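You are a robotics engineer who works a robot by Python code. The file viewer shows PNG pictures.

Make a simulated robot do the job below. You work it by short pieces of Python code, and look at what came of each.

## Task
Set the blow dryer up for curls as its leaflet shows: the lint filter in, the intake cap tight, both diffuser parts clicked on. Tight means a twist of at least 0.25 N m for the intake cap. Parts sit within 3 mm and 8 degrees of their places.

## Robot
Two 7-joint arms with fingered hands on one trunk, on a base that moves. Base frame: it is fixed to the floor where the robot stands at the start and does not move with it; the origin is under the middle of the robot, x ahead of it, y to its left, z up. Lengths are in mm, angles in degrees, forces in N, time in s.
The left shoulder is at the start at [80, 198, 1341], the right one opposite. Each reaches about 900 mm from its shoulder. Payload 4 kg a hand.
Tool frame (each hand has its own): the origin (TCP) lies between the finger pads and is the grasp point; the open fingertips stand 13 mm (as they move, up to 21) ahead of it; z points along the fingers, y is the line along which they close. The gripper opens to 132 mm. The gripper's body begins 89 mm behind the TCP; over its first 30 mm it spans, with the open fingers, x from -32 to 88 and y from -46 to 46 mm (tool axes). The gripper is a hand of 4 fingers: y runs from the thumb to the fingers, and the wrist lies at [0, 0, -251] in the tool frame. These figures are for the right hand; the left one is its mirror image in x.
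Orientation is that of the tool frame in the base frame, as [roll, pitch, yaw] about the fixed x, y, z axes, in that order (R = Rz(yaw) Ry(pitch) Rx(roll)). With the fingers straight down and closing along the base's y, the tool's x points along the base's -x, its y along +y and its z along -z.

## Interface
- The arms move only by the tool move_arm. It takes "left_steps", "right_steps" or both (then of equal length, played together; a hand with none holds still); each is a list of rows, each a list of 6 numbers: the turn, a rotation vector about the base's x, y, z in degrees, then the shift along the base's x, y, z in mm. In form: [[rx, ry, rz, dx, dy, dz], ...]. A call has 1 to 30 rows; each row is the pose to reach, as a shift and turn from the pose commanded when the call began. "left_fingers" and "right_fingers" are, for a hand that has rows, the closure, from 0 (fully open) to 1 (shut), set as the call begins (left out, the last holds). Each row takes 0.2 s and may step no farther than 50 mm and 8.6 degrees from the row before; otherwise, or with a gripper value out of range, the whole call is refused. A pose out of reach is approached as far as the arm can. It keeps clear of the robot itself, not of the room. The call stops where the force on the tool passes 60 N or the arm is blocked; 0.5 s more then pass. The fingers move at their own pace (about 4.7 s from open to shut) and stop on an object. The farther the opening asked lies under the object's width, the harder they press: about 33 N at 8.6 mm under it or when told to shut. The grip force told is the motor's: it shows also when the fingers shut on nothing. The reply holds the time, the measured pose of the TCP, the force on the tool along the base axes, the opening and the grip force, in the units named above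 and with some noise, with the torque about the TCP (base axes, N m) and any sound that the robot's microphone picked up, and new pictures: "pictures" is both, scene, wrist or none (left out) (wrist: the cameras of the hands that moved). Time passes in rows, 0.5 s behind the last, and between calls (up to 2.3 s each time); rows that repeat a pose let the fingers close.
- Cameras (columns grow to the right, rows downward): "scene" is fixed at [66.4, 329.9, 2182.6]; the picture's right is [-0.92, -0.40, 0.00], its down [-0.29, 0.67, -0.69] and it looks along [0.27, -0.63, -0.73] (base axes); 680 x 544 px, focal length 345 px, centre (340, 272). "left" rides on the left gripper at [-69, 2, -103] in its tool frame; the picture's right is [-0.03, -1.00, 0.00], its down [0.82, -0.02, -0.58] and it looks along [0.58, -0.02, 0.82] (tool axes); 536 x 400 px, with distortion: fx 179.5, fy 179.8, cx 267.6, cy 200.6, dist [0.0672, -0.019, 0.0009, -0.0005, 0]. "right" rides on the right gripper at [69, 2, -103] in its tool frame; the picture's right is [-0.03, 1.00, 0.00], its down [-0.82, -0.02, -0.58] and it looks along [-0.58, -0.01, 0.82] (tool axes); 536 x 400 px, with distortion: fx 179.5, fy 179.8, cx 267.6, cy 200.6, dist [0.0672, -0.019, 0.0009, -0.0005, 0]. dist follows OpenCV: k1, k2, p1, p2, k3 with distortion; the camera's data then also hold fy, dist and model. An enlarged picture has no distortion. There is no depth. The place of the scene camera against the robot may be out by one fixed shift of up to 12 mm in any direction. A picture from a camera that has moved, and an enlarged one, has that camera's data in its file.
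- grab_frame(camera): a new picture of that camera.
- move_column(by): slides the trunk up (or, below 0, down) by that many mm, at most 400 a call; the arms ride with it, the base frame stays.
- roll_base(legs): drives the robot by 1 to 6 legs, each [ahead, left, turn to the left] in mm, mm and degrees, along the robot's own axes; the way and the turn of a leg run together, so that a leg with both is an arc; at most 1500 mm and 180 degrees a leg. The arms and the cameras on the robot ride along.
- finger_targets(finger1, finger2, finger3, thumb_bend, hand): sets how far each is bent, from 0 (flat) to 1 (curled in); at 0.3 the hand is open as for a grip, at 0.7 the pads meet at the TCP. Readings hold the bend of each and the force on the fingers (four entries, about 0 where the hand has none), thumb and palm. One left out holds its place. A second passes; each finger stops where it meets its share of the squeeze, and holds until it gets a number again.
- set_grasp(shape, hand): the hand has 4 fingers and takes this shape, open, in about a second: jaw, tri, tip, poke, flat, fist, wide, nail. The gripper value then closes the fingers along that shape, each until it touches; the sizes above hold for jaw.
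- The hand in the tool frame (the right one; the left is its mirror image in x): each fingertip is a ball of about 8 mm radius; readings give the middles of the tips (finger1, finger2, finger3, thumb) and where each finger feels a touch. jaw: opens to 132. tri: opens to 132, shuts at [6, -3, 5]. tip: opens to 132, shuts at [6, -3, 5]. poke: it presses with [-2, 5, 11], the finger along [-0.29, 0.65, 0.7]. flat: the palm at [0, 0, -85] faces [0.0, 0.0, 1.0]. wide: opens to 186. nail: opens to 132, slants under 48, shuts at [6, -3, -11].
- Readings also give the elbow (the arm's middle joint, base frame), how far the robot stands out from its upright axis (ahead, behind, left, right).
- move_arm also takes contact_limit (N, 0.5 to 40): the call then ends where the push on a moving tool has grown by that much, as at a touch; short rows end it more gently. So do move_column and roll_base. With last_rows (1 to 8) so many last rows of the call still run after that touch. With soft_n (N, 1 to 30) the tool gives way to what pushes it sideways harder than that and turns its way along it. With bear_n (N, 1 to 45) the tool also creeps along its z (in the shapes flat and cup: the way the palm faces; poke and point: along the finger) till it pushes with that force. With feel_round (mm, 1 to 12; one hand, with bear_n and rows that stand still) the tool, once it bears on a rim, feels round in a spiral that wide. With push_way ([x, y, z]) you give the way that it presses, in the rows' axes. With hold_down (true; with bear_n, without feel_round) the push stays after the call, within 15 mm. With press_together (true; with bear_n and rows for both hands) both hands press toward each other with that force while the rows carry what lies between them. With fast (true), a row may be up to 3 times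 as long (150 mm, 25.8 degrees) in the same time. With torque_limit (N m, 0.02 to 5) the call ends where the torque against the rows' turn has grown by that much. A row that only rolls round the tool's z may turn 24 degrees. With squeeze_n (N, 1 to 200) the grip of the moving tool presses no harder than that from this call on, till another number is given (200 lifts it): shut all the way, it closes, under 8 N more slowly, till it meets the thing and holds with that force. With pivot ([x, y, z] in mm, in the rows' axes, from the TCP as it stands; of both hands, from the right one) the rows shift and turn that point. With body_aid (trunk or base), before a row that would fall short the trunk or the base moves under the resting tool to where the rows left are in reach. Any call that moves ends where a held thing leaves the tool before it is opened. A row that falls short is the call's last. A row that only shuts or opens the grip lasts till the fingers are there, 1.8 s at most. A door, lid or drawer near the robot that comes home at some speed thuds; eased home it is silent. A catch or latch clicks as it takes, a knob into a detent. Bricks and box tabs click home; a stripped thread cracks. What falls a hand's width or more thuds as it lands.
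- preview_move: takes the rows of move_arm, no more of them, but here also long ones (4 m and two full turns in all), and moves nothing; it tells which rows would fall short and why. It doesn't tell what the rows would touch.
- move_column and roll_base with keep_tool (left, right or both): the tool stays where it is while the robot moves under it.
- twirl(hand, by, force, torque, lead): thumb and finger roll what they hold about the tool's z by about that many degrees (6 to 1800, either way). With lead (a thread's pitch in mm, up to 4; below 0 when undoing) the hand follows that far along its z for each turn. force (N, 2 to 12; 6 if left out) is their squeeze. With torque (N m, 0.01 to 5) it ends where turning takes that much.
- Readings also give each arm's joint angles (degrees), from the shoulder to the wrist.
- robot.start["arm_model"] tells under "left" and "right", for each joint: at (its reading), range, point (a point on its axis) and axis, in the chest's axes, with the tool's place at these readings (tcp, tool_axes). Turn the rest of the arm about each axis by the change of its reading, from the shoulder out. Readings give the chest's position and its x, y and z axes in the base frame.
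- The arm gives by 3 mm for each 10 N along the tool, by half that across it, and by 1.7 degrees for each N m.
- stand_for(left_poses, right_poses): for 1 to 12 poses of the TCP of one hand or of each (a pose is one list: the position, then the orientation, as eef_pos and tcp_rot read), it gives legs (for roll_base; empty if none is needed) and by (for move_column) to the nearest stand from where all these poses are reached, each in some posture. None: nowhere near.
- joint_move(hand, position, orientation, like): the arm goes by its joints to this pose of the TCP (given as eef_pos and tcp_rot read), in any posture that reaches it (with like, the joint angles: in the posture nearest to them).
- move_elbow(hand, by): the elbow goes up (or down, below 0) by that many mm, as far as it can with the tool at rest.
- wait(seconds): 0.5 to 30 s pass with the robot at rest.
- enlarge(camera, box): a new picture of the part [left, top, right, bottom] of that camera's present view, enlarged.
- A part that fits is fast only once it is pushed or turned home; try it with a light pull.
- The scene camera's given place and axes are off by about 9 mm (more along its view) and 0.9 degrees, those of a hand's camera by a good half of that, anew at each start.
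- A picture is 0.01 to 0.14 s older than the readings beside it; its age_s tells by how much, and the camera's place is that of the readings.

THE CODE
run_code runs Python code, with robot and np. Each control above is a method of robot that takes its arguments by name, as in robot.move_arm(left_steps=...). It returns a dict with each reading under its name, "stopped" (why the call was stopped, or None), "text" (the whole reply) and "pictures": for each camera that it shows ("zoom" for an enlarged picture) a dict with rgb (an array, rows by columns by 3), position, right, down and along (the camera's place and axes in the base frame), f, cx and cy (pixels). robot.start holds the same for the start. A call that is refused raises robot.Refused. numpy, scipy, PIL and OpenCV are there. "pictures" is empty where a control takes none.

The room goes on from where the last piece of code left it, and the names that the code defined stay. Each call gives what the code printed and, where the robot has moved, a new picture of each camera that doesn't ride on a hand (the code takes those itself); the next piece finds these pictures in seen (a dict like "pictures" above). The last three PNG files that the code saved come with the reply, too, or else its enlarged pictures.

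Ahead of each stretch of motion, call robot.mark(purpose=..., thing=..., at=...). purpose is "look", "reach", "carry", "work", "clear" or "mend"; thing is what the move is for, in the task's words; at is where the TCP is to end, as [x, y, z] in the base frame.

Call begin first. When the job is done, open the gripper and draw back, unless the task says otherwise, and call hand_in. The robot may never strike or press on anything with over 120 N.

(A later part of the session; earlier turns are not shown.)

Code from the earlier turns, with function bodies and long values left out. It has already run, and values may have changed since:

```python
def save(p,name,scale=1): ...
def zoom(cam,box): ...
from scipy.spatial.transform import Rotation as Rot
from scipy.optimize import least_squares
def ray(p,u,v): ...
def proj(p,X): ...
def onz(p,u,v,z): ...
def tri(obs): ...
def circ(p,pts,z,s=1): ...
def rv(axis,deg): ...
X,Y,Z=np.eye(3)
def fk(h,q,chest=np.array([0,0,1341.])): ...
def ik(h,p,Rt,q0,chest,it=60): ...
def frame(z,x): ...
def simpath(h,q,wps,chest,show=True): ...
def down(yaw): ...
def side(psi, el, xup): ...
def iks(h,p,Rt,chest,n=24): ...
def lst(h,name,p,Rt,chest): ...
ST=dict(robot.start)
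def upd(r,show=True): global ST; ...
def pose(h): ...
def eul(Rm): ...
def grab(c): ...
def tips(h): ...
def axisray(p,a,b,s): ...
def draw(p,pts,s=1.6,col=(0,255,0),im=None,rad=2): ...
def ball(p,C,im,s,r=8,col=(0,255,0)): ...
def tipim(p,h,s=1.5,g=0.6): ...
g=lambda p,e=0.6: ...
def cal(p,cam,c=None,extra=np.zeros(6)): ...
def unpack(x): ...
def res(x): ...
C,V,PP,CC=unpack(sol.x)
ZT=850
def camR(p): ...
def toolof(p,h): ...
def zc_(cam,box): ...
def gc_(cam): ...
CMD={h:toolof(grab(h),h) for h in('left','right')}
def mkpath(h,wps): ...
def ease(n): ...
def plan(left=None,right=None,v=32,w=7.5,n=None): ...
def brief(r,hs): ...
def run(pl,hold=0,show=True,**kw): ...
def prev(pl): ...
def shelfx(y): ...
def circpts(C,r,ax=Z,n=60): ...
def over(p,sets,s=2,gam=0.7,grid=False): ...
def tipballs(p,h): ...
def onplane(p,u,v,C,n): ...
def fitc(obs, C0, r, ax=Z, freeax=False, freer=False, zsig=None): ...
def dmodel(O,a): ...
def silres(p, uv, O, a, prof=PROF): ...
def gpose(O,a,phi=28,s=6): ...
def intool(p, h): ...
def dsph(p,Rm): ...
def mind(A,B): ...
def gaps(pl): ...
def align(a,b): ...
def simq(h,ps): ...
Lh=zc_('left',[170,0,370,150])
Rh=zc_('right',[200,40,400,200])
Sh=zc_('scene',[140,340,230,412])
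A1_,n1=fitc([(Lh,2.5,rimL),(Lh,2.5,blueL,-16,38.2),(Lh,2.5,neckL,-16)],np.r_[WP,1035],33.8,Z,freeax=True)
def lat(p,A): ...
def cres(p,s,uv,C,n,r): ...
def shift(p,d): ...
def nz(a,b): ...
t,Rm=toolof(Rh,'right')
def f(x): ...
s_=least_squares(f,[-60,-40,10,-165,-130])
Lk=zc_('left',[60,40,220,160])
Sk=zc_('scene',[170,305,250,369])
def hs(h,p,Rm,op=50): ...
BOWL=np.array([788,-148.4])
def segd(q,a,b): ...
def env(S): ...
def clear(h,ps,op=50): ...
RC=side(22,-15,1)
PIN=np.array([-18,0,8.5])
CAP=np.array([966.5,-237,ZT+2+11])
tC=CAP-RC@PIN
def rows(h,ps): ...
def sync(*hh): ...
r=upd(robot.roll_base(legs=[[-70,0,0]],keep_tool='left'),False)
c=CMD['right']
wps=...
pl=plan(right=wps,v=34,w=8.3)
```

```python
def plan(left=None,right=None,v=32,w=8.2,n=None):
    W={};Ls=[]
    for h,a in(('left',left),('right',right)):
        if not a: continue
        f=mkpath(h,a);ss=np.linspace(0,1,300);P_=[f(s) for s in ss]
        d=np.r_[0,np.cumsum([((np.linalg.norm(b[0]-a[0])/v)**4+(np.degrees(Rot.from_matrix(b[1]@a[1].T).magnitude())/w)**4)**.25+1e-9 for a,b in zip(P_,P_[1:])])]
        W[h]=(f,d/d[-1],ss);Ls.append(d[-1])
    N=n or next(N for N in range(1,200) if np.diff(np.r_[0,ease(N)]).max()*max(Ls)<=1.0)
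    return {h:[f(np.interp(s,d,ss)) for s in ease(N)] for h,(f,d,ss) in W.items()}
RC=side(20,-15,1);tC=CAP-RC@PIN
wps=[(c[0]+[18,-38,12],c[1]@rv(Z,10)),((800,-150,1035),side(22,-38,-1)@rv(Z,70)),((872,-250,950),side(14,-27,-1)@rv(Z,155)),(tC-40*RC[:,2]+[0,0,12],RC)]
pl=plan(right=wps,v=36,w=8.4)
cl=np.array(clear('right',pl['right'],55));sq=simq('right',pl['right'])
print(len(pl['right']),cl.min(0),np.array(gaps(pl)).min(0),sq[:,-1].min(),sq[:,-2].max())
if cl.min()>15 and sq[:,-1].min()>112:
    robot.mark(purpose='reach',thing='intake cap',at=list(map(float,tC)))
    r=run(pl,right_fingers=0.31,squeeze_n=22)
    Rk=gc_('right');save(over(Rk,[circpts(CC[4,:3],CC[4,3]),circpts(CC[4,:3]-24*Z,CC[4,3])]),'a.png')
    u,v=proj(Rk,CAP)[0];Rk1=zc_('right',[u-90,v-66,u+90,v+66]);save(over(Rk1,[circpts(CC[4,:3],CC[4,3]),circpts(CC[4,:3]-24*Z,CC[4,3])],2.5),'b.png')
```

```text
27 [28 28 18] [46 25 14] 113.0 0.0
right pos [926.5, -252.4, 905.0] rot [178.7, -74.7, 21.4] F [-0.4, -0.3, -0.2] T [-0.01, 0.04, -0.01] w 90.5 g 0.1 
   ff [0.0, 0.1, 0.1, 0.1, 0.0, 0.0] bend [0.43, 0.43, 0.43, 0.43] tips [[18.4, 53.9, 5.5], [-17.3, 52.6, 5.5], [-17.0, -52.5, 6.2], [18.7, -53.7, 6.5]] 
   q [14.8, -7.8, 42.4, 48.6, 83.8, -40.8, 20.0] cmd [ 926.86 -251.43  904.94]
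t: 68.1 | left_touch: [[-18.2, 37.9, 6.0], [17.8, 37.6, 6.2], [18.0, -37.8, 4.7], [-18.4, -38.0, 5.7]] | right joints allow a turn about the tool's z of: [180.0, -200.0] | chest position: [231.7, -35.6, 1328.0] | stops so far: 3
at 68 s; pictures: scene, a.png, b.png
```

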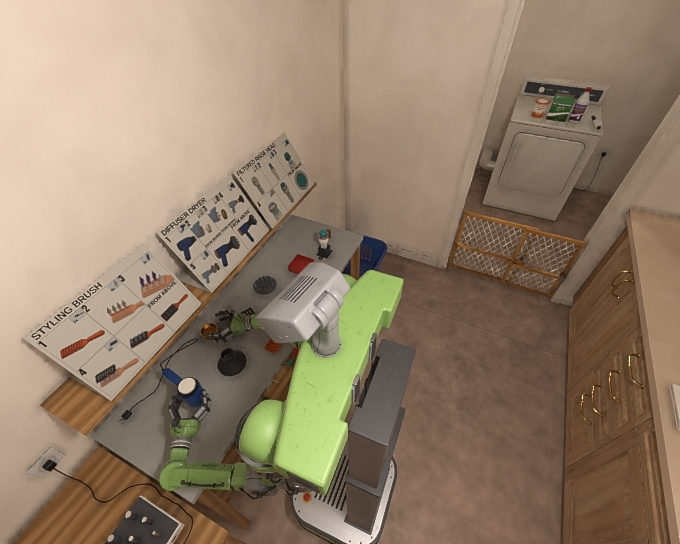

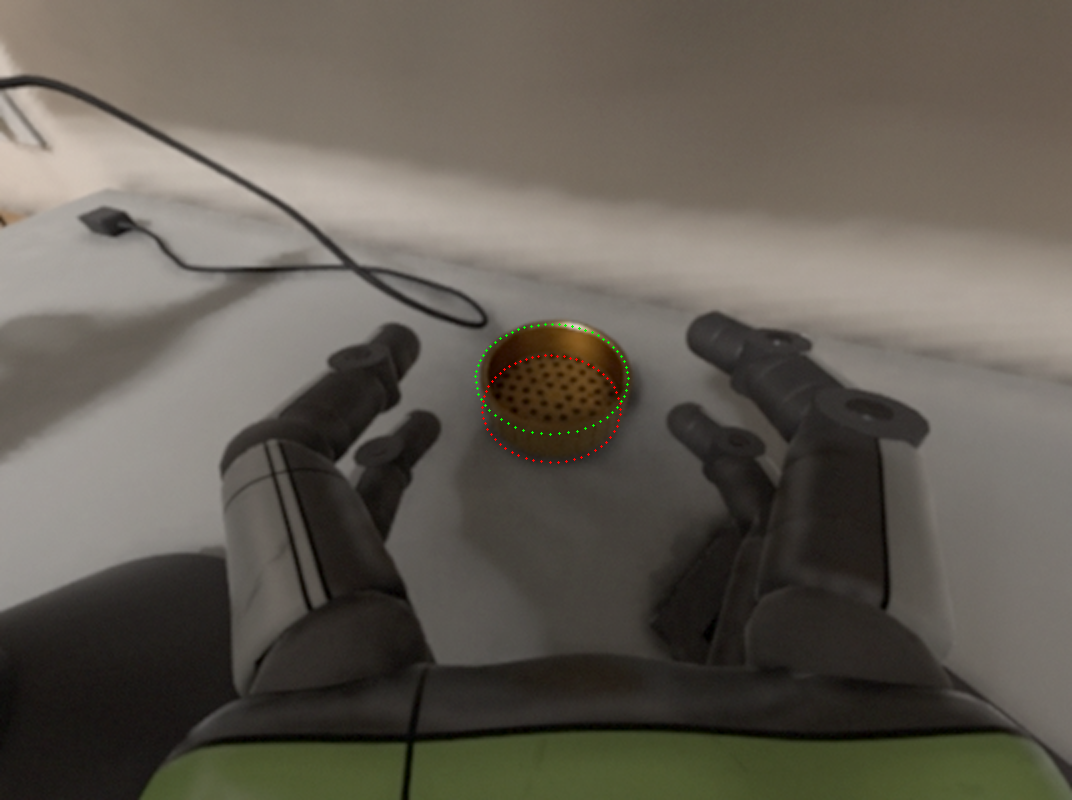

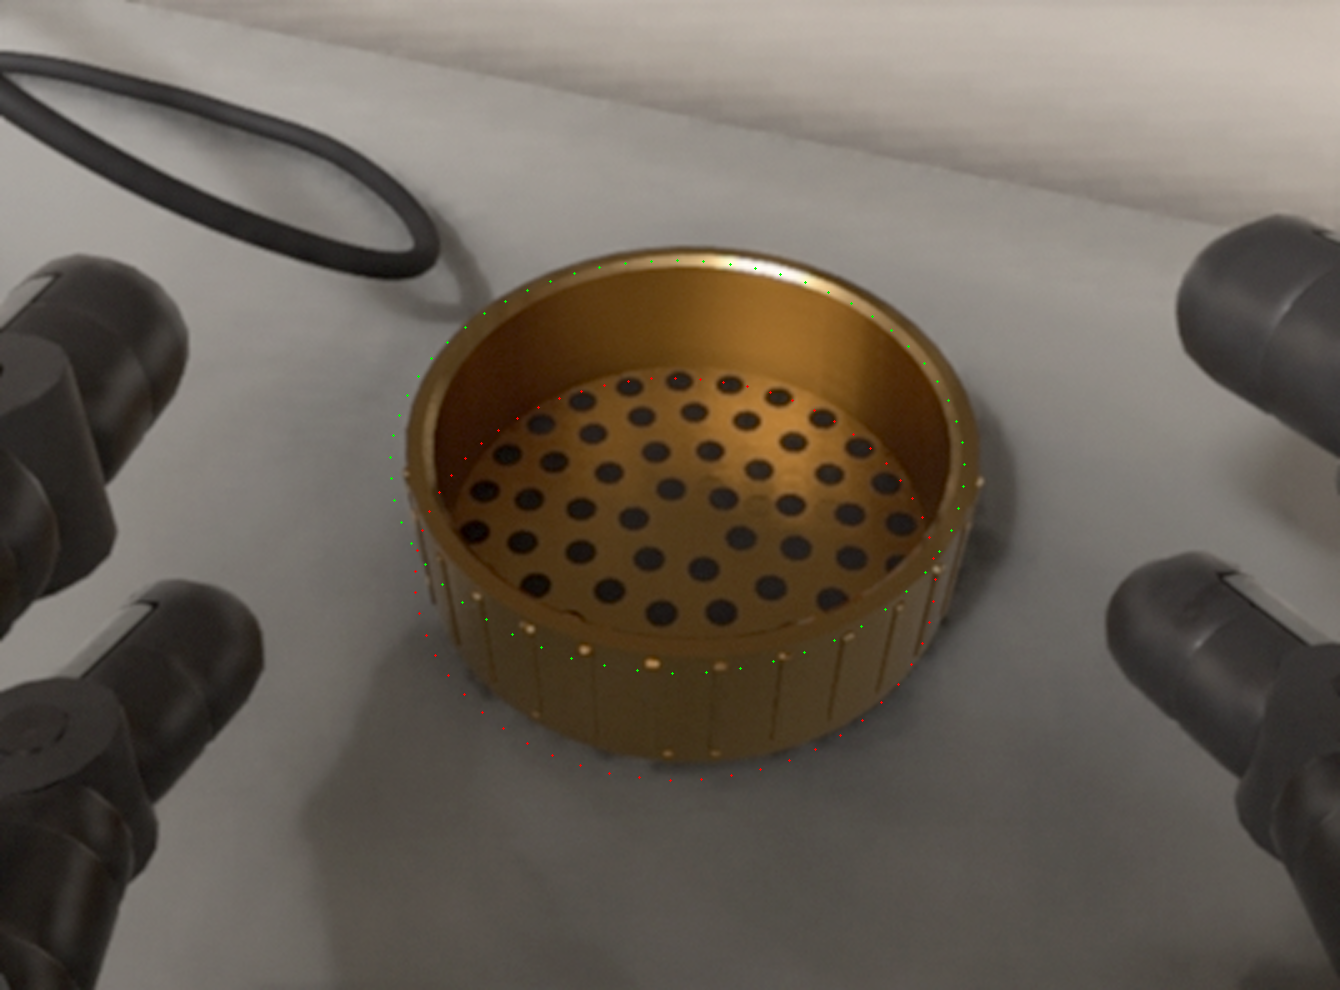

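```python
top=[(406,450),(980,455),(690,245),(700,656),(490,306),(900,310),(500,598),(880,606)];bot=[(690,762),(530,722),(850,722)];inn=[(434,450),(950,455),(690,267),(520,314),(870,318)]
C4,_=fitc([(Rk1,2.5,top),(Rk1,2.5,bot,-23)],CC[4,:3],38.0)
fitc([(Rk1,2.5,inn)],C4-1*Z,34.3,freer=True,zsig=0.1);fitc([(Rk1,2.5,top)],CC[4,:3],38.0)
t,Rm=toolof(Rk1,'right');print(t,CMD['right'][0],np.degrees(Rot.from_matrix(Rm@RC.T).as_rotvec()))
CAP=C4-12.5*Z
tC=CMD['right'][0]+CAP-(t+Rm@PIN);print(tC,clear('right',[(tC,RC)]))
robot.mark(purpose='reach',thing='intake cap',at=list(map(float,tC)))
r=run(plan(right=[(tC-8*RC[:,2]+[0,0,5],RC),(tC,RC)],v=12))
Rl=zc_('right',[180,160,380,310]);t,Rm=toolof(Rl,'right');print(Rm.T@(C4-12.5*Z-t))
save(over(Rl,[circpts(C4,38),circpts(C4-23*Z,38),np.vstack(tipballs(Rl,'right'))],2.5),'a.png')
Sl=zc_('scene',[190,295,270,359]);save(over(Sl,[],1.6),'b.png')
```

```text
C [ 969.08 -238.51  875.57] axis [0.0, 0.0, 1.0] r 38.00 rms 0.26
C [ 969.13 -238.52  874.57] axis [-0.0, 0.0, 1.0] r 34.25 rms 0.11
C [ 969.63 -238.41  875.17] axis [-0.0, 0.0, 1.0] r 38.00 rms 0.14
[ 925.59 -251.2   906.12] [ 926.86 -251.43  904.94] [-0.33  0.17  0.24]
[ 967.07 -239.86  881.49] [(98, 4, 49)]
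right pos [966.6, -238.9, 882.5] rot [178.6, -74.7, 21.5] F [1.1, -0.4, 0.5] T [-0.01, -0.05, 0.01] w 90.5 g 0.0 
   ff [0.1, 0.0, 0.1, 0.0, 0.0, 0.1] bend [0.43, 0.43, 0.43, 0.43] tips [[18.4, 53.9, 5.5], [-17.3, 52.6, 5.5], [-17.0, -52.5, 6.2], [18.7, -53.7, 6.5]] 
   q [11.9, 5.7, 30.9, 41.4, 89.8, -36.1, 10.6] cmd [ 967.07 -239.86  881.49]
t: 70.1 | left_touch: [[-18.0, 38.0, 6.5], [18.1, 37.9, 4.8], [18.1, -38.5, 4.8], [-17.8, -38.2, 5.9]] | right joints allow a turn about the tool's z of: [190.0, -190.0] | chest position: [232.0, -35.6, 1328.0] | stops so far: 3
[-18.05   1.88   7.35]
at 70 s; pictures: scene, a.png, b.png
```

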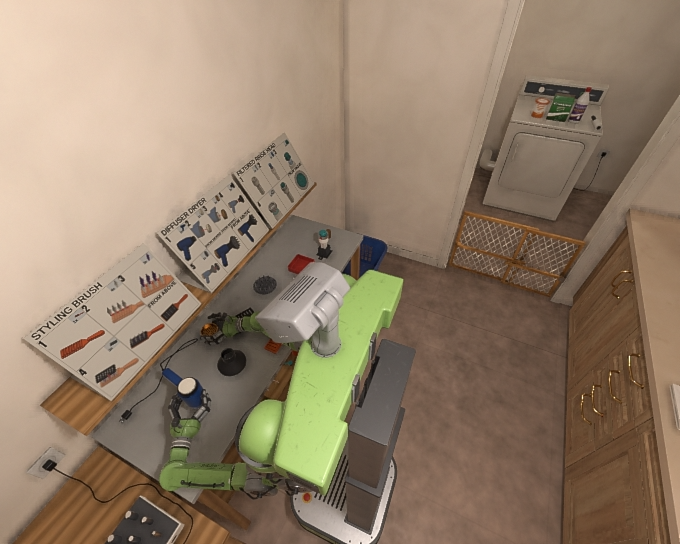

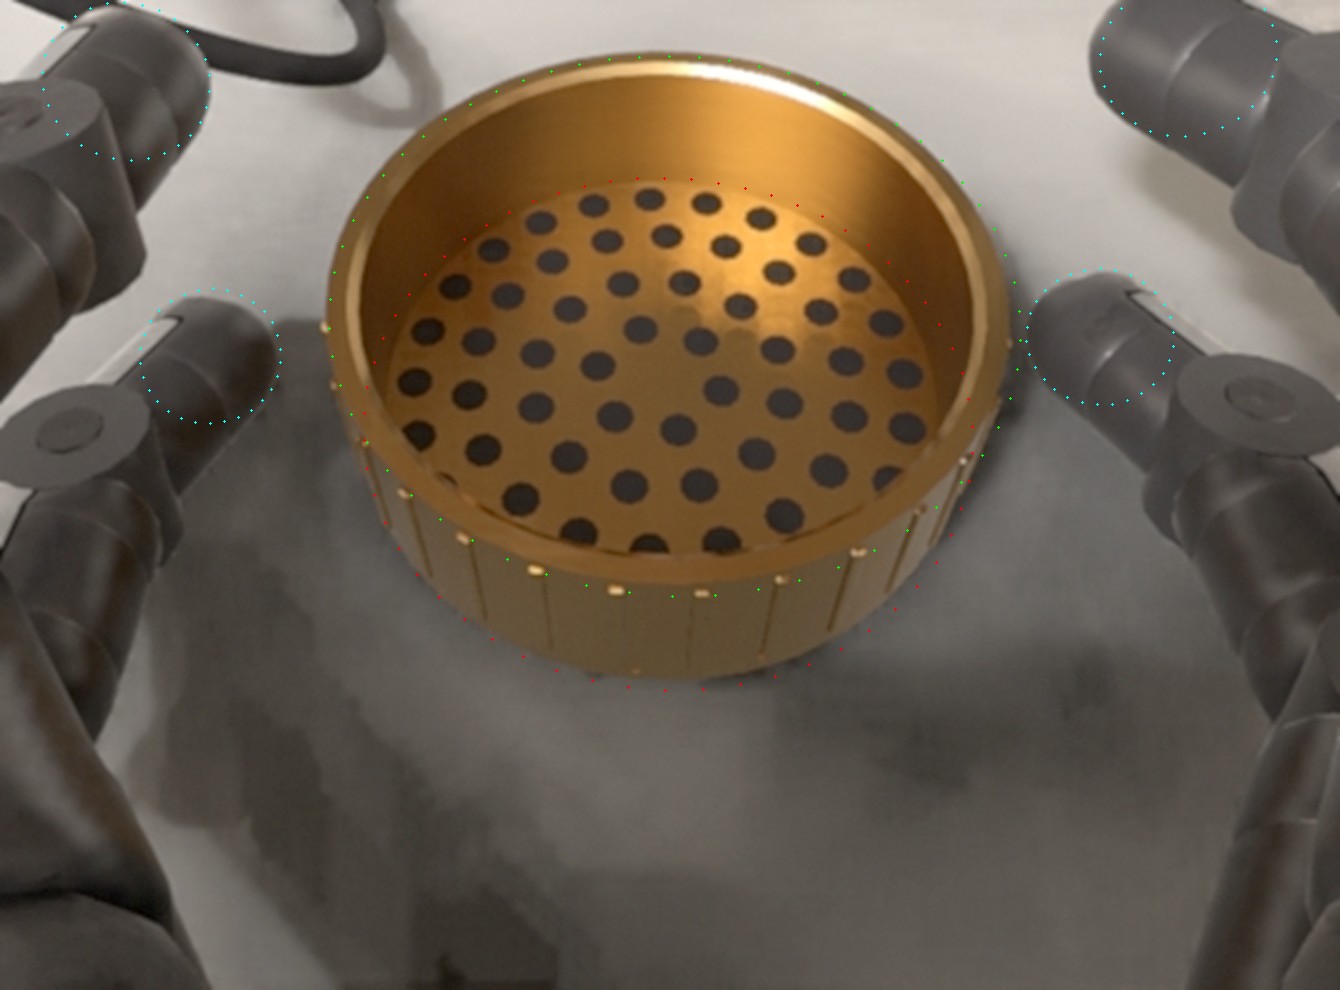

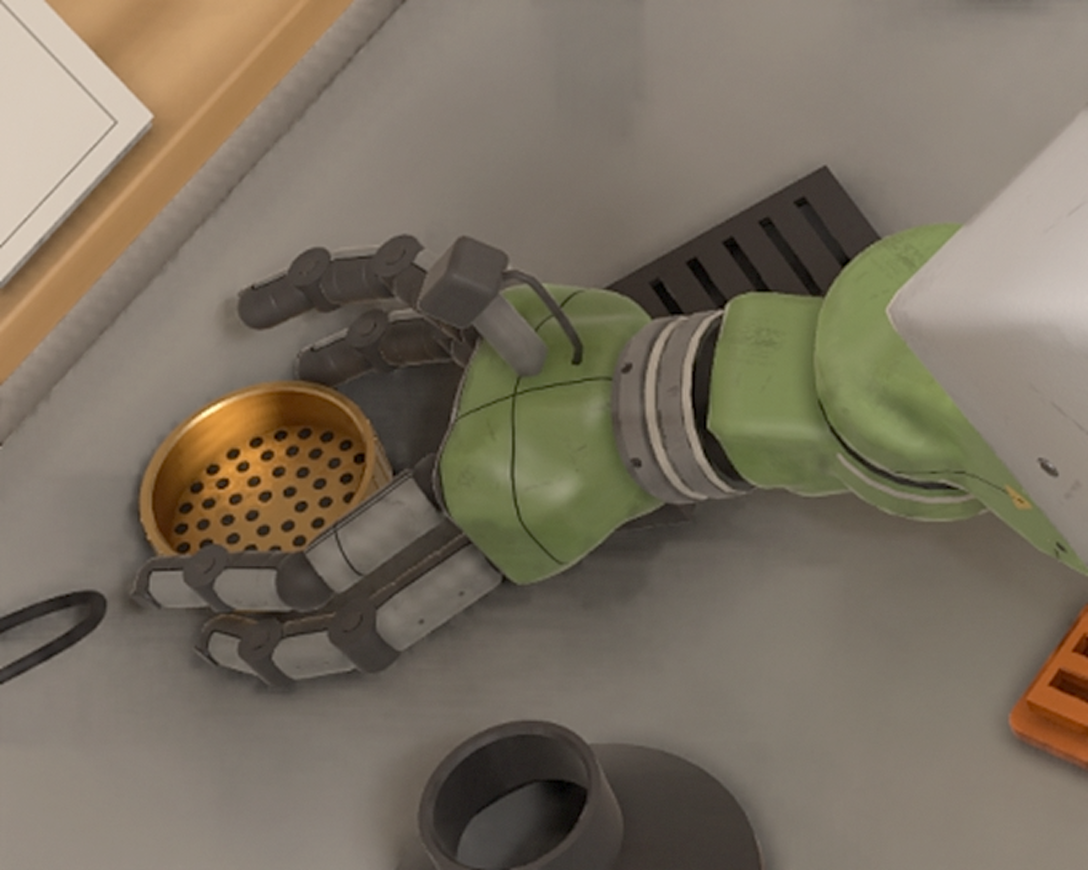

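```python
robot.mark(purpose='reach',thing='intake cap',at=list(map(float,tC)))
r=upd(robot.finger_targets(hand='right',finger2=0.55,finger3=0.55,finger1=0.39,thumb_bend=0.39),False);brief(r,['right'])
Rm_=zc_('right',[180,160,380,310]);save(over(Rm_,[np.vstack(tipballs(Rm_,'right'))],2.5),'a.png')
```

```text
right pos [966.9, -239.3, 882.1] rot [178.6, -74.7, 21.4] F [-0.6, 0.7, -0.3] T [-0.01, 0.02, 0.01] w 103.1 g 6.2 
   ff [0.1, 6.0, 6.0, 0.0, 0.0, 0.0] bend [0.39, 0.48, 0.48, 0.42] tips [[17.8, 59.1, 6.0], [-18.7, 43.3, 5.9], [-18.2, -43.8, 6.1], [18.2, -58.5, 6.0]] 
   q [11.9, 5.8, 30.7, 41.4, 89.9, -36.1, 10.5] cmd [ 967.07 -239.86  881.49]
t: 71.4 | left_mean force: [-0.05, 0.29, -4.26] | left_touch: [[-18.4, 38.2, 5.3], [18.2, 37.8, 6.2], [18.1, -37.8, 4.6], [-17.7, -38.0, 5.1]] | right_mean force: [0.19, 0.02, 0.17] | right_touch: [-, [-18.7, 38.3, 6.4], [-19.2, -38.5, 6.3], -] | chest position: [232.1, -35.7, 1328.0] | stops so far: 3
at 71 s; pictures: scene, a.png
```

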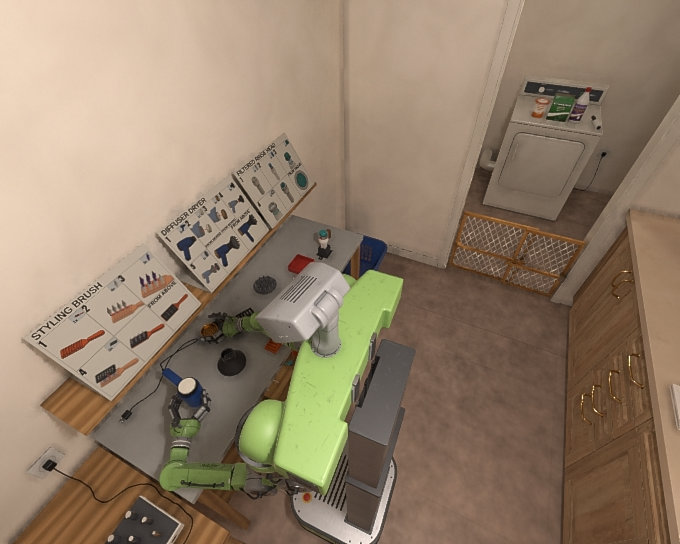

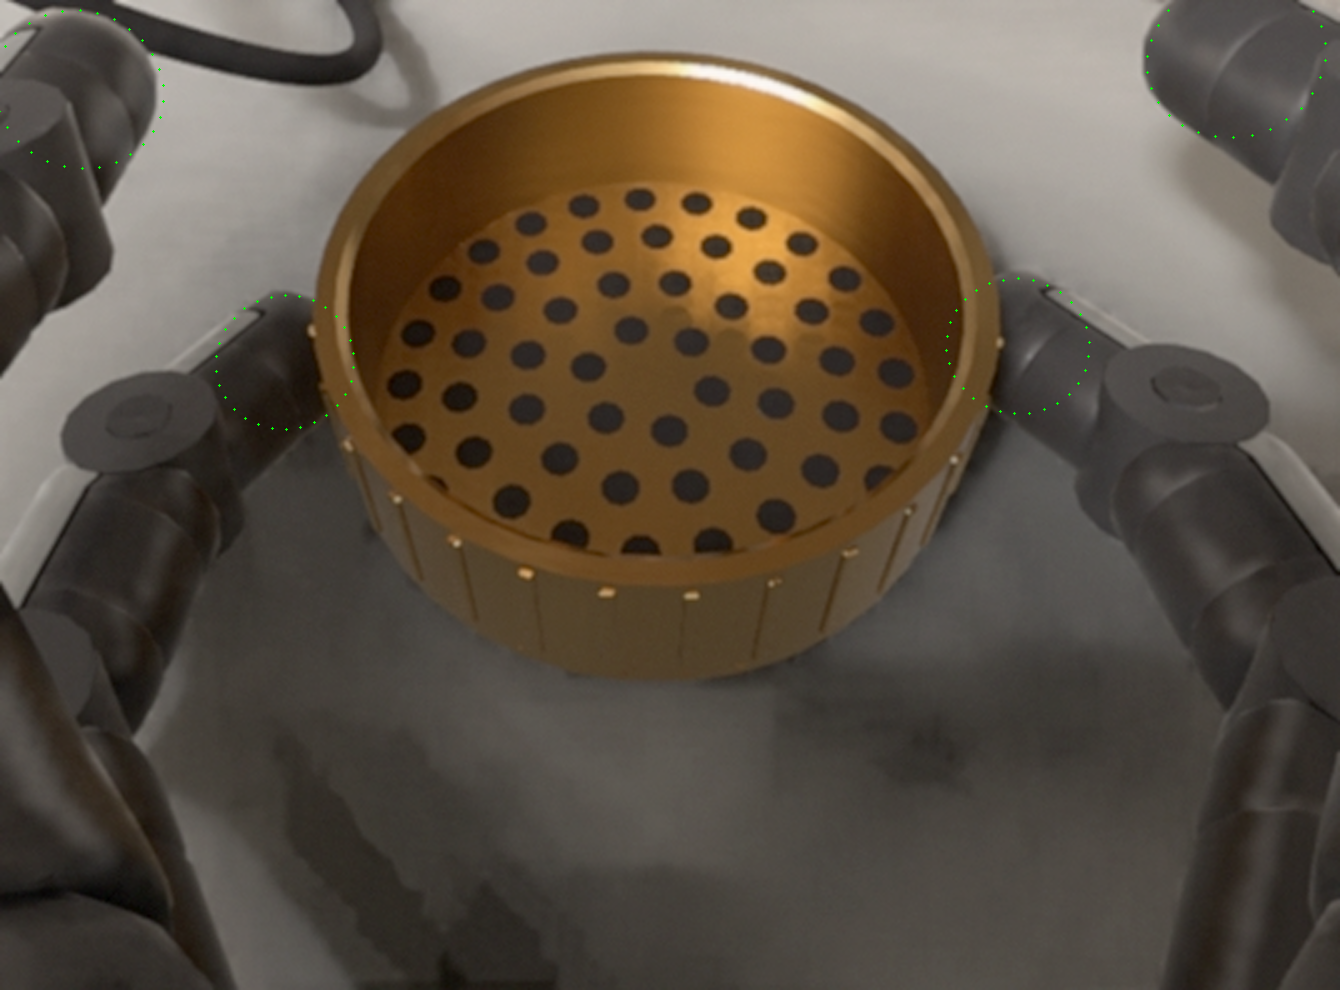

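```python
Rmt=intool(Rm_,'right')
topC=[(315,315),(1000,315),(655,52),(660,584),(410,130),(900,128),(430,511),(890,512)];botC=[(660,679),(480,637),(830,640)]
CK,nK=fitc([(Rmt,2.5,topC),(Rmt,2.5,botC,-23)],[-6,0,4],38.0,RC.T@Z,freeax=True);print(RC.T@Z)
nK=RC.T@Z
t,Rm=toolof(Lh,'left');RIM_L=Rm.T@(A1_-t);nL=Rm.T@n1;print(RIM_L,nL)
WP=np.array([775,75.]);ZR=1050
RU=side(-90,0,-1);RU=align(RU@nL,Z)@RU;tU=np.r_[WP,ZR]-RU@RIM_L
RP=side(70,15,-1);tP=np.r_[WP,ZR+15]-RP@CK
c=CMD['right']
wps=[(c[0]+[-8,-2,26],None,1.5),((895,-225,965),side(20,-20,1)@rv(Z,-25)),((812,-125,1040),side(40,-10,1)@rv(Z,-110)),((762,-5,1060),side(64,10,1)@rv(Z,-176)),(tP,RP)]
pl=plan(right=wps,v=38,w=8.5);N=len(pl['right'])
pleft=plan(left=[(tU,RU)],n=14)['left'];pl['left']=[CMD['left']]*4+pleft+[pleft[-1]]*(N-18)
sq=simq('right',pl['right']);print(N,clear('right',pl['right'],58),gaps(pl)[-10:]);print(sq[::2]);print(simq('left',pleft)[-1]);prev(pl)
```

```text
C [-5.32  0.1   4.87] axis [0.968, -0.005, -0.25] r 38.00 rms 0.24
[ 0.97  0.   -0.26]
[-64.65   0.12   7.24] [-1.   -0.    0.01]
30 [(89, 13, 46), (71, 30, 51), (53, 47, 49), (46, 56, 37), (52, 62, 22), (55, 68, 11), (36, 72, 6), (23, 76, 7), (17, 79, 10), (15, 83, 12), (17, 86, 15), (16, 91, 18), (20, 95, 21), (23, 100, 22), (30, 104, 23), (42, 106, 25), (56, 108, 27), (71, 111, 30), (87, 115, 34), (90, 120, 39), (84, 126, 45), (78, 125, 52), (74, 118, 60), (72, 113, 68), (71, 108, 64), (70, 104, 60), (67, 99, 68), (64, 91, 52), (61, 86, 39), (60, 83, 34)] [(132, 90, 31), (121, 82, 31), (110, 74, 31), (98, 65, 31), (83, 54, 31), (62, 37, 31), (36, 15, 31), (24, 3, 31), (21, 1, 31), (17, 2, 31)]
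[[  12.    4.   33.   42.   88.  -36.   13.    0.  216.]
 [  13.   -7.   46.   47.   78.  -40.   23.    0.  184.]
 [  12.  -19.   56.   56.   66.  -45.   24.    0.  151.]
 [  10.  -27.   61.   64.   59.  -48.   19.    0.  133.]
 [  10.  -30.   60.   71.   60.  -52.    5.    0.  127.]
 [  10.  -31.   58.   76.   65.  -56.  -11.    0.  125.]
 [  11.  -30.   55.   80.   71.  -60.  -28.    0.  127.]
 [  11.  -28.   52.   83.   76.  -64.  -44.    0.  130.]
 [  10.  -28.   48.   86.   82.  -65.  -62.    0.  132.]
 [   8.  -27.   42.   89.   89.  -64.  -82.    0.  135.]
 [   8.  -24.   37.   91.   97.  -66. -102.    0.  141.]
 [   7.  -21.   32.   91.  106.  -70. -121.    0.  149.]
 [   4.  -17.   28.   89.  113.  -73. -139.    0.  161.]
 [  -4.  -10.   24.   83.  119.  -72. -156.    0.  180.]
 [ -10.   -3.   21.   77.  124.  -69. -165.    0.  196.]]
[  20.   19.   32.   26.  141. -142.   41.    0.  257.]
every row is in reach
left fingertips at the last pose, as now bent (base frame): [[815.0, 76.0, 1003.0], [816.0, 76.0, 967.0], [730.0, 76.0, 967.0], [730.0, 76.0, 1003.0]]
right fingertips at the last pose, as now bent (base frame): [[722.0, 101.0, 1043.0], [734.0, 87.0, 1078.0], [816.0, 57.0, 1078.0], [833.0, 61.0, 1044.0]]
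at 71 s; pictures: scene
```

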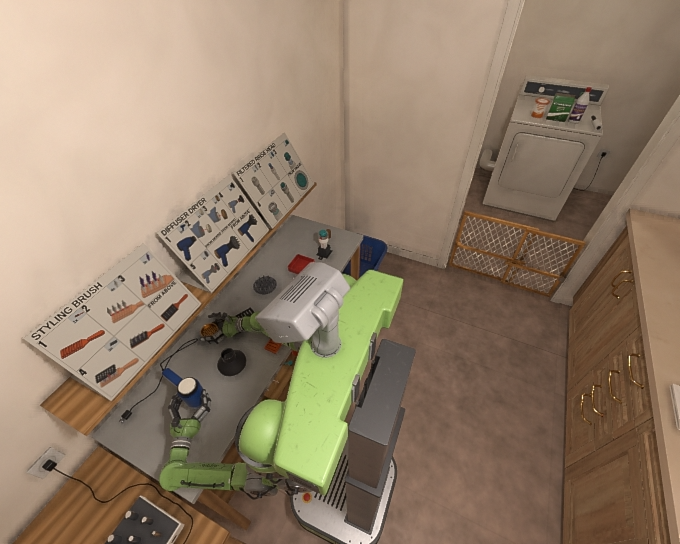

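```python
WP=np.array([768,72.]);ZR=1058
RU=side(-88,0,-1);RU=align(RU@nL,Z)@RU;tU=np.r_[WP,ZR]-RU@RIM_L
RP=side(75,15,-1);tP=np.r_[WP,ZR+15]-RP@CK
wps=[(c[0]+[-10,-4,28],None,1.5),((882,-238,972),side(20,-20,1)@rv(Z,-25)),((800,-132,1045),side(42,-10,1)@rv(Z,-112)),((752,-5,1068),side(70,10,1)@rv(Z,-176)),(tP,RP)]
pl=plan(right=wps,v=40,w=8.55);N=len(pl['right'])
pleft=plan(left=[(tU,RU)],n=14)['left'];pl['left']=[CMD['left']]*5+pleft+[pleft[-1]]*(N-19)
sq=simq('right',pl['right']);cl=np.array(clear('right',pl['right'],58));print(N,cl.min(0),cl[-1],sq[-1],sq[:,-1].min())
if cl[1:].min()>12:
    robot.mark(purpose='carry',thing='intake cap',at=list(map(float,tP)))
    r=run(pl)
    Ln=zc_('left',[160,0,380,165]);Rn=zc_('right',[175,140,375,290])
    save(over(Ln,[],2.5),'a.png');save(over(Rn,[],2.5),'b.png');Sn=zc_('scene',[140,345,230,417]);save(Sn,'c.png',1.6)
```

```text
30 [19 14 18] [61 91 31] [ -10.   -1.   22.   72.  126.  -77. -161.    0.  201.] 118.0
right pos [766.6, 66.9, 1066.6] rot [-0.7, 75.2, 74.4] F [0.2, 0.6, -1.3] T [0.02, -0.02, 0.01] w 103.2 g 6.1 
   ff [0.0, 6.1, 6.1, 0.1, 0.1, 0.1] bend [0.39, 0.49, 0.48, 0.42] tips [[17.8, 59.1, 6.0], [-18.7, 43.3, 5.9], [-18.2, -43.8, 6.1], [18.2, -58.5, 6.0]] 
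   q [-9.4, -0.3, 20.5, 74.2, 126.2, -77.4, -160.4] cmd [ 767.24   68.76 1066.6 ]
left pos [766.2, 78.0, 992.8] rot [-12.7, 89.3, -100.8] F [-0.6, -0.5, -4.2] T [0.07, 0.09, 0.01] w 69.0 g 19.5 
   ff [15.1, 16.5, 16.3, 0.0, 15.3, 0.0] bend [0.49, 0.49, 0.49, 0.48] tips [[-17.9, 41.8, 5.1], [18.3, 42.9, 4.4], [17.6, -43.2, 4.8], [-18.6, -43.8, 5.8]] 
   q [20.4, 10.8, 37.4, 32.2, 140.7, -139.0, 43.3] cmd [767.55  78.56 993.28]
t: 78.6 | left_touch: [[-18.0, 37.9, 6.1], [18.1, 37.3, 6.4], [18.3, -38.0, 5.7], [-17.7, -37.6, 6.3]] | right_touch: [-, [-17.5, 38.2, 6.6], [-20.1, -37.3, 5.8], -] | left joints allow a turn about the tool's z of: [220.0, -140.0] | right joints allow a turn about the tool's z of: [350.0, -10.0] | chest position: [233.1, -35.8, 1328.8] | stops so far: 3
at 79 s; pictures: scene, a.png, b.png, c.png
```

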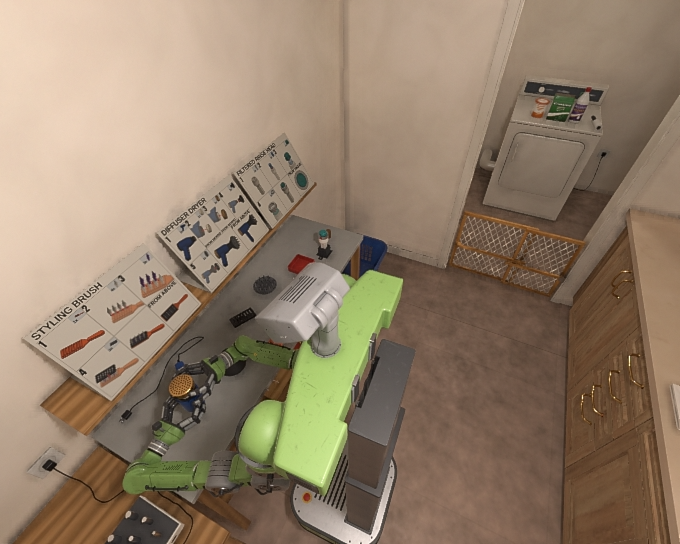

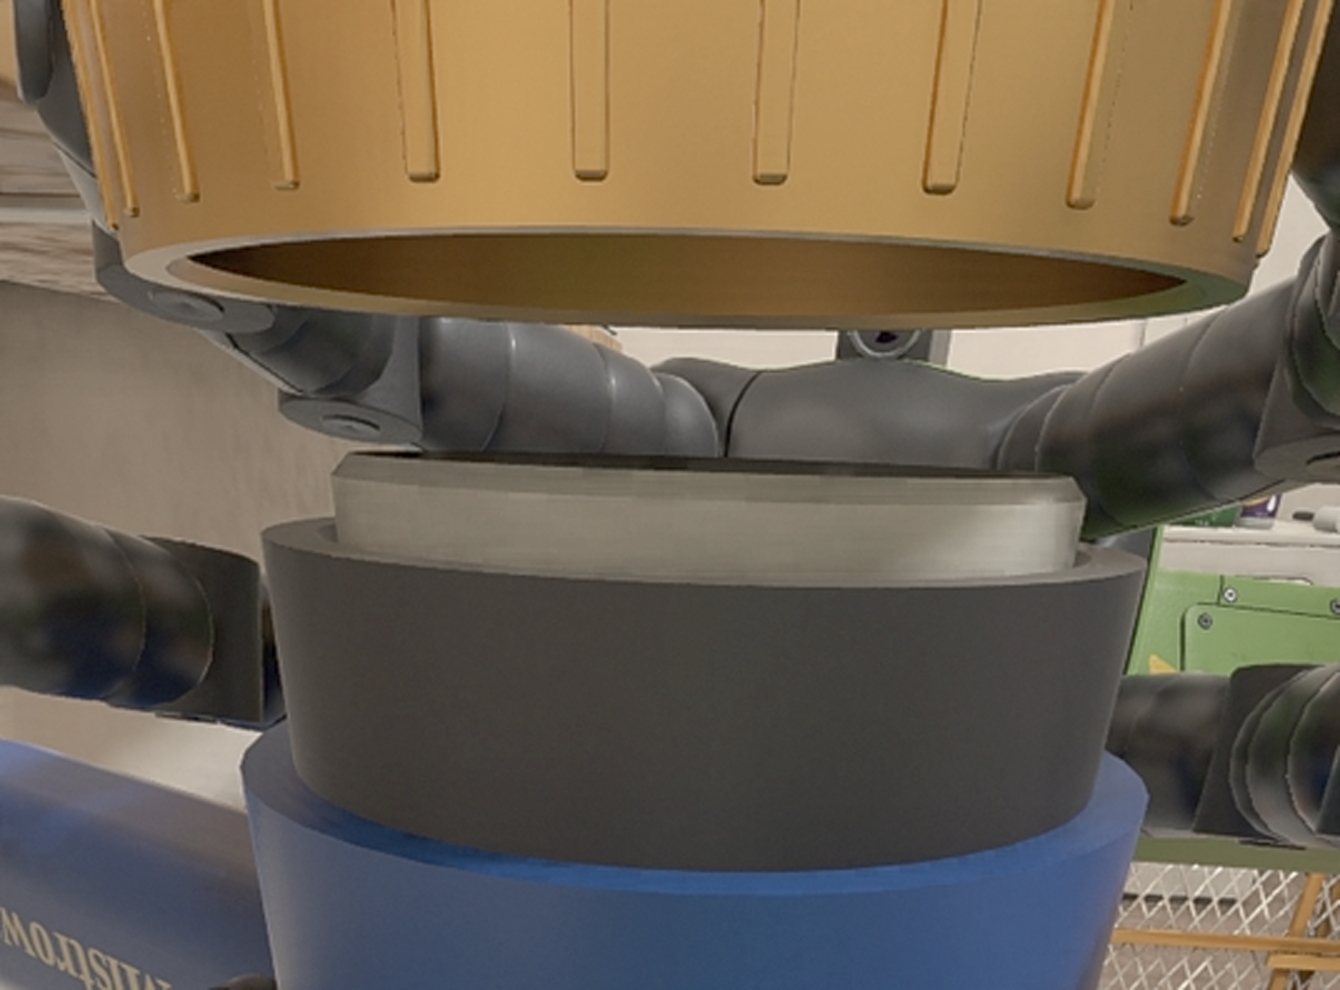

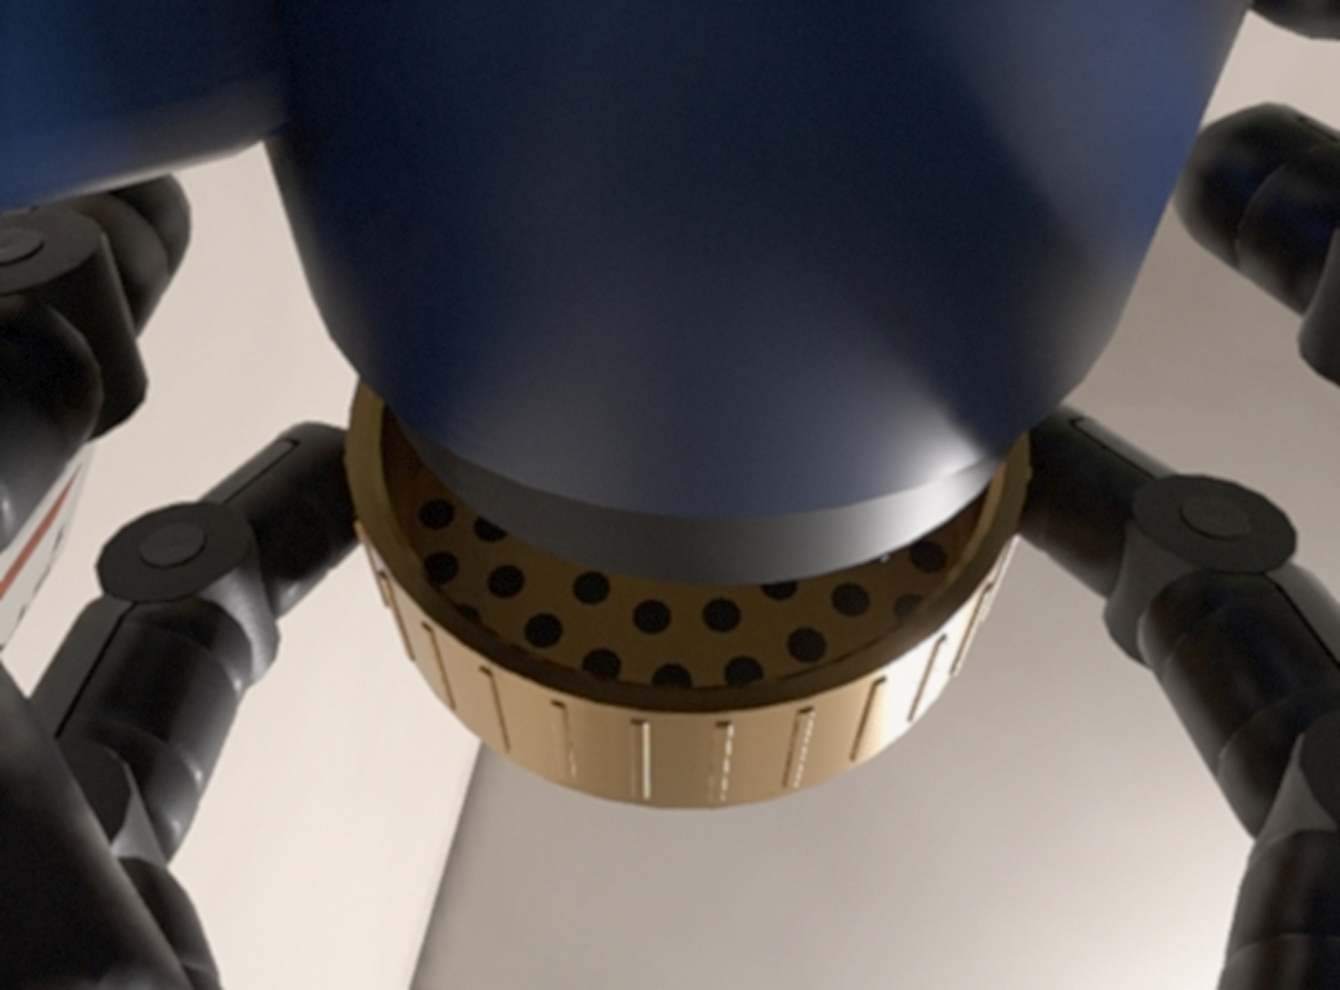

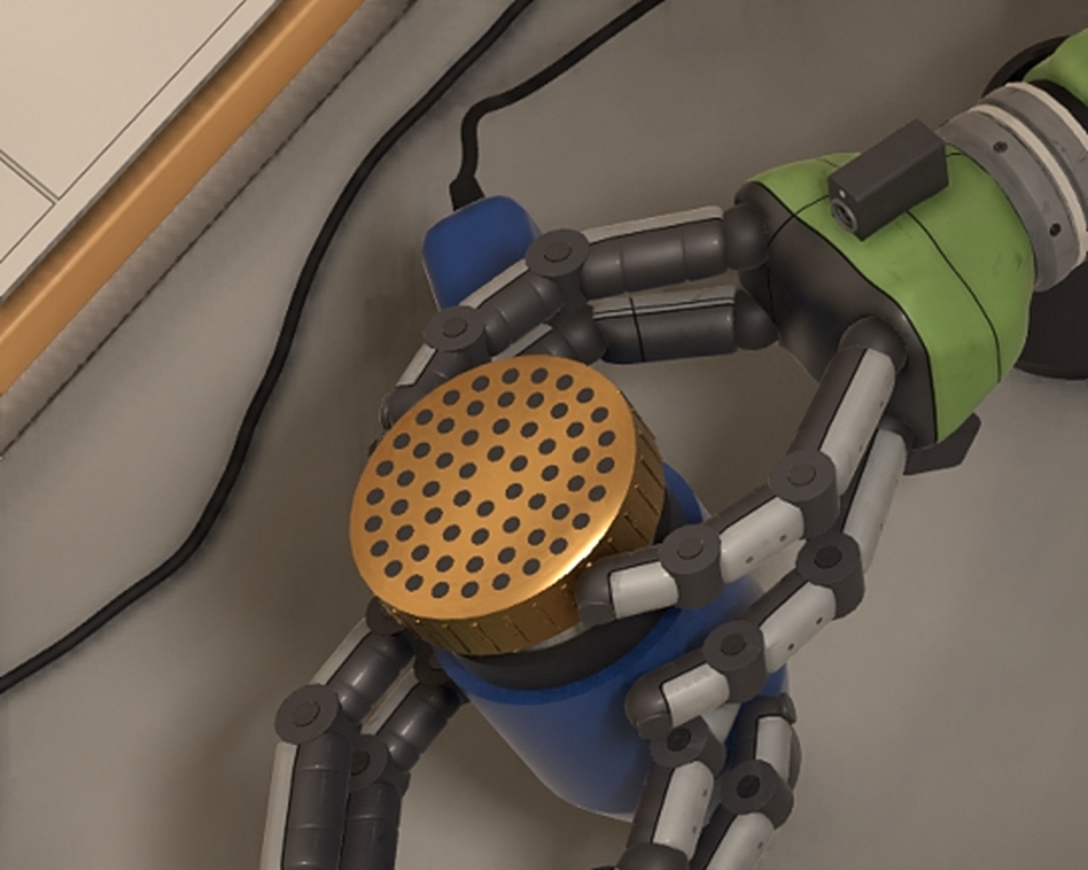

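```python
rimL=[(261,535),(1146,564),(830,588),(450,566),(1050,582),(320,552)];blueL=[(241,767),(1147,800),(760,895),(400,862),(1050,868),(290,822)];neckL=[(750,871),(450,848),(1030,838),(320,800)]
capL=[(125,266),(1246,296),(600,227),(750,329),(350,231),(1050,249),(400,313),(1050,324)]
capR=[(347,447),(1030,447),(690,713),(460,640),(925,638),(570,697),(820,692)];capR2=[(690,809),(510,767),(860,770)]
blueR=[(720,517),(500,472),(930,483),(330,335),(1115,335),(385,400),(1040,422)];rimR=[(710,584),(550,552),(870,552),(470,501),(950,507)]
capS=[(349,520),(400,415),(540,354),(637,455),(560,582),(445,619),(370,583),(610,385)];blueS=[(545,704),(470,686),(620,677),(705,520)];neckS=[(540,690),(480,677),(610,668)]
def f(x):
    A,B,d,nA,nB,rc,hh,ds=x[:3],x[3:6],x[6:9],nz(*x[9:11]),nz(*x[11:13]),x[13],x[14],x[15:18];R_=shift(Rn,d);rb=37.84;S_=shift(Sn,ds)
    return np.array(cres(Ln,2.5,rimL,A,nA,33.8)+cres(Ln,2.5,neckL,A-16*nA,nA,33.8)+cres(Ln,2.5,blueL,A-16*nA,nA,rb)+cres(R_,2.5,rimR,A,nA,33.8)+cres(R_,2.5,blueR,A-16*nA,nA,rb)
     +cres(Ln,2.5,capL,B,nB,rc)+cres(R_,2.5,capR,B,nB,rc)+cres(R_,2.5,capR2,B+hh*nB,nB,rc)+cres(S_,1.6,capS,B+hh*nB,nB,rc)+cres(S_,1.6,blueS,A-16*nA,nA,rb)+cres(S_,1.6,neckS,A-16*nA,nA,33.8)+list(d*.05)+list(ds*.05))
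s_=least_squares(f,np.r_[WP,ZR,WP,ZR+15,0,0,0,0,0,0,0,38,23,0,0,0]);x=s_.x;print(x,np.sqrt(np.mean(s_.fun**2)),x[:3]-x[3:6]);print(s_.fun)
```

```text
[ 765.61   70.97 1059.28  767.7    70.38 1074.16    0.96   -3.27   -0.02    0.01    0.34   -0.07    1.03   37.99   25.31   -4.53    2.36   12.68] 0.31789498520362197 [ -2.08   0.59 -14.88]
[-0.21 -0.13  0.05 -0.37 -0.   -0.18 -0.28  0.31 -0.08  0.15 -0.19 -0.01 -0.12  0.31  0.37  0.12 -0.04 -0.09  0.49  0.35  0.63 -0.12 -0.01 -0.22
 -0.   -0.14  0.07 -0.13  0.12  0.16 -0.   -0.18  0.33 -0.35 -0.31  0.16  0.2   0.07 -0.18  0.18  0.07 -0.3  -0.03  0.45 -0.49 -0.41  0.44  0.54
 -0.03  0.33  0.7  -0.1  -0.6  -1.06 -0.02 -0.85  0.19 -0.1  -0.17  0.28  0.02  0.05 -0.16 -0.   -0.23  0.12  0.63]
at 79 s; pictures: none, as the robot has not moved
```

```python
c=CMD['right'];tgt=c[0]+[-2.1,0.6,-14.0]
robot.mark(purpose='carry',thing='intake cap',at=list(map(float,tgt)))
r=run(plan(right=[(c[0]+[-2.1,0.6,-7],None),(tgt,None)],v=5))
Lo=zc_('left',[160,0,380,165]);Ro=zc_('right',[175,140,375,290])
save(over(Lo,[],2.5),'a.png');save(over(Ro,[],2.5),'b.png');save(over(gc_('left'),[],2),'c.png')
```

```text
right pos [765.8, 67.8, 1053.6] rot [-1.7, 75.1, 73.4] F [-0.7, 0.5, 1.8] T [-0.17, -0.1, -0.02] w 104.7 g 7.0 
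   ff [0.0, 6.1, 6.1, 0.0, 1.8, 0.0] bend [0.39, 0.49, 0.48, 0.4] tips [[17.8, 59.1, 6.0], [-18.7, 43.3, 5.9], [-18.2, -43.8, 6.1], [17.6, -61.3, 4.9]] 
   q [-9.5, 0.1, 19.3, 73.0, 127.2, -77.9, -162.6] cmd [ 765.14   69.36 1052.6 ]
t: 79.9 | left_touch: [[-17.5, 37.7, 6.2], [17.9, 37.9, 5.4], [18.7, -38.1, 5.3], [-18.1, -38.4, 6.3]] | right_touch: [-, [-17.3, 38.4, 7.3], [-19.4, -38.1, 5.6], [25.5, -62.2, -46.4]] | right joints allow a turn about the tool's z of: [350.0, -10.0] | chest position: [233.1, -35.8, 1328.8] | stops so far: 3
at 80 s; pictures: scene, a.png, b.png, c.png
```

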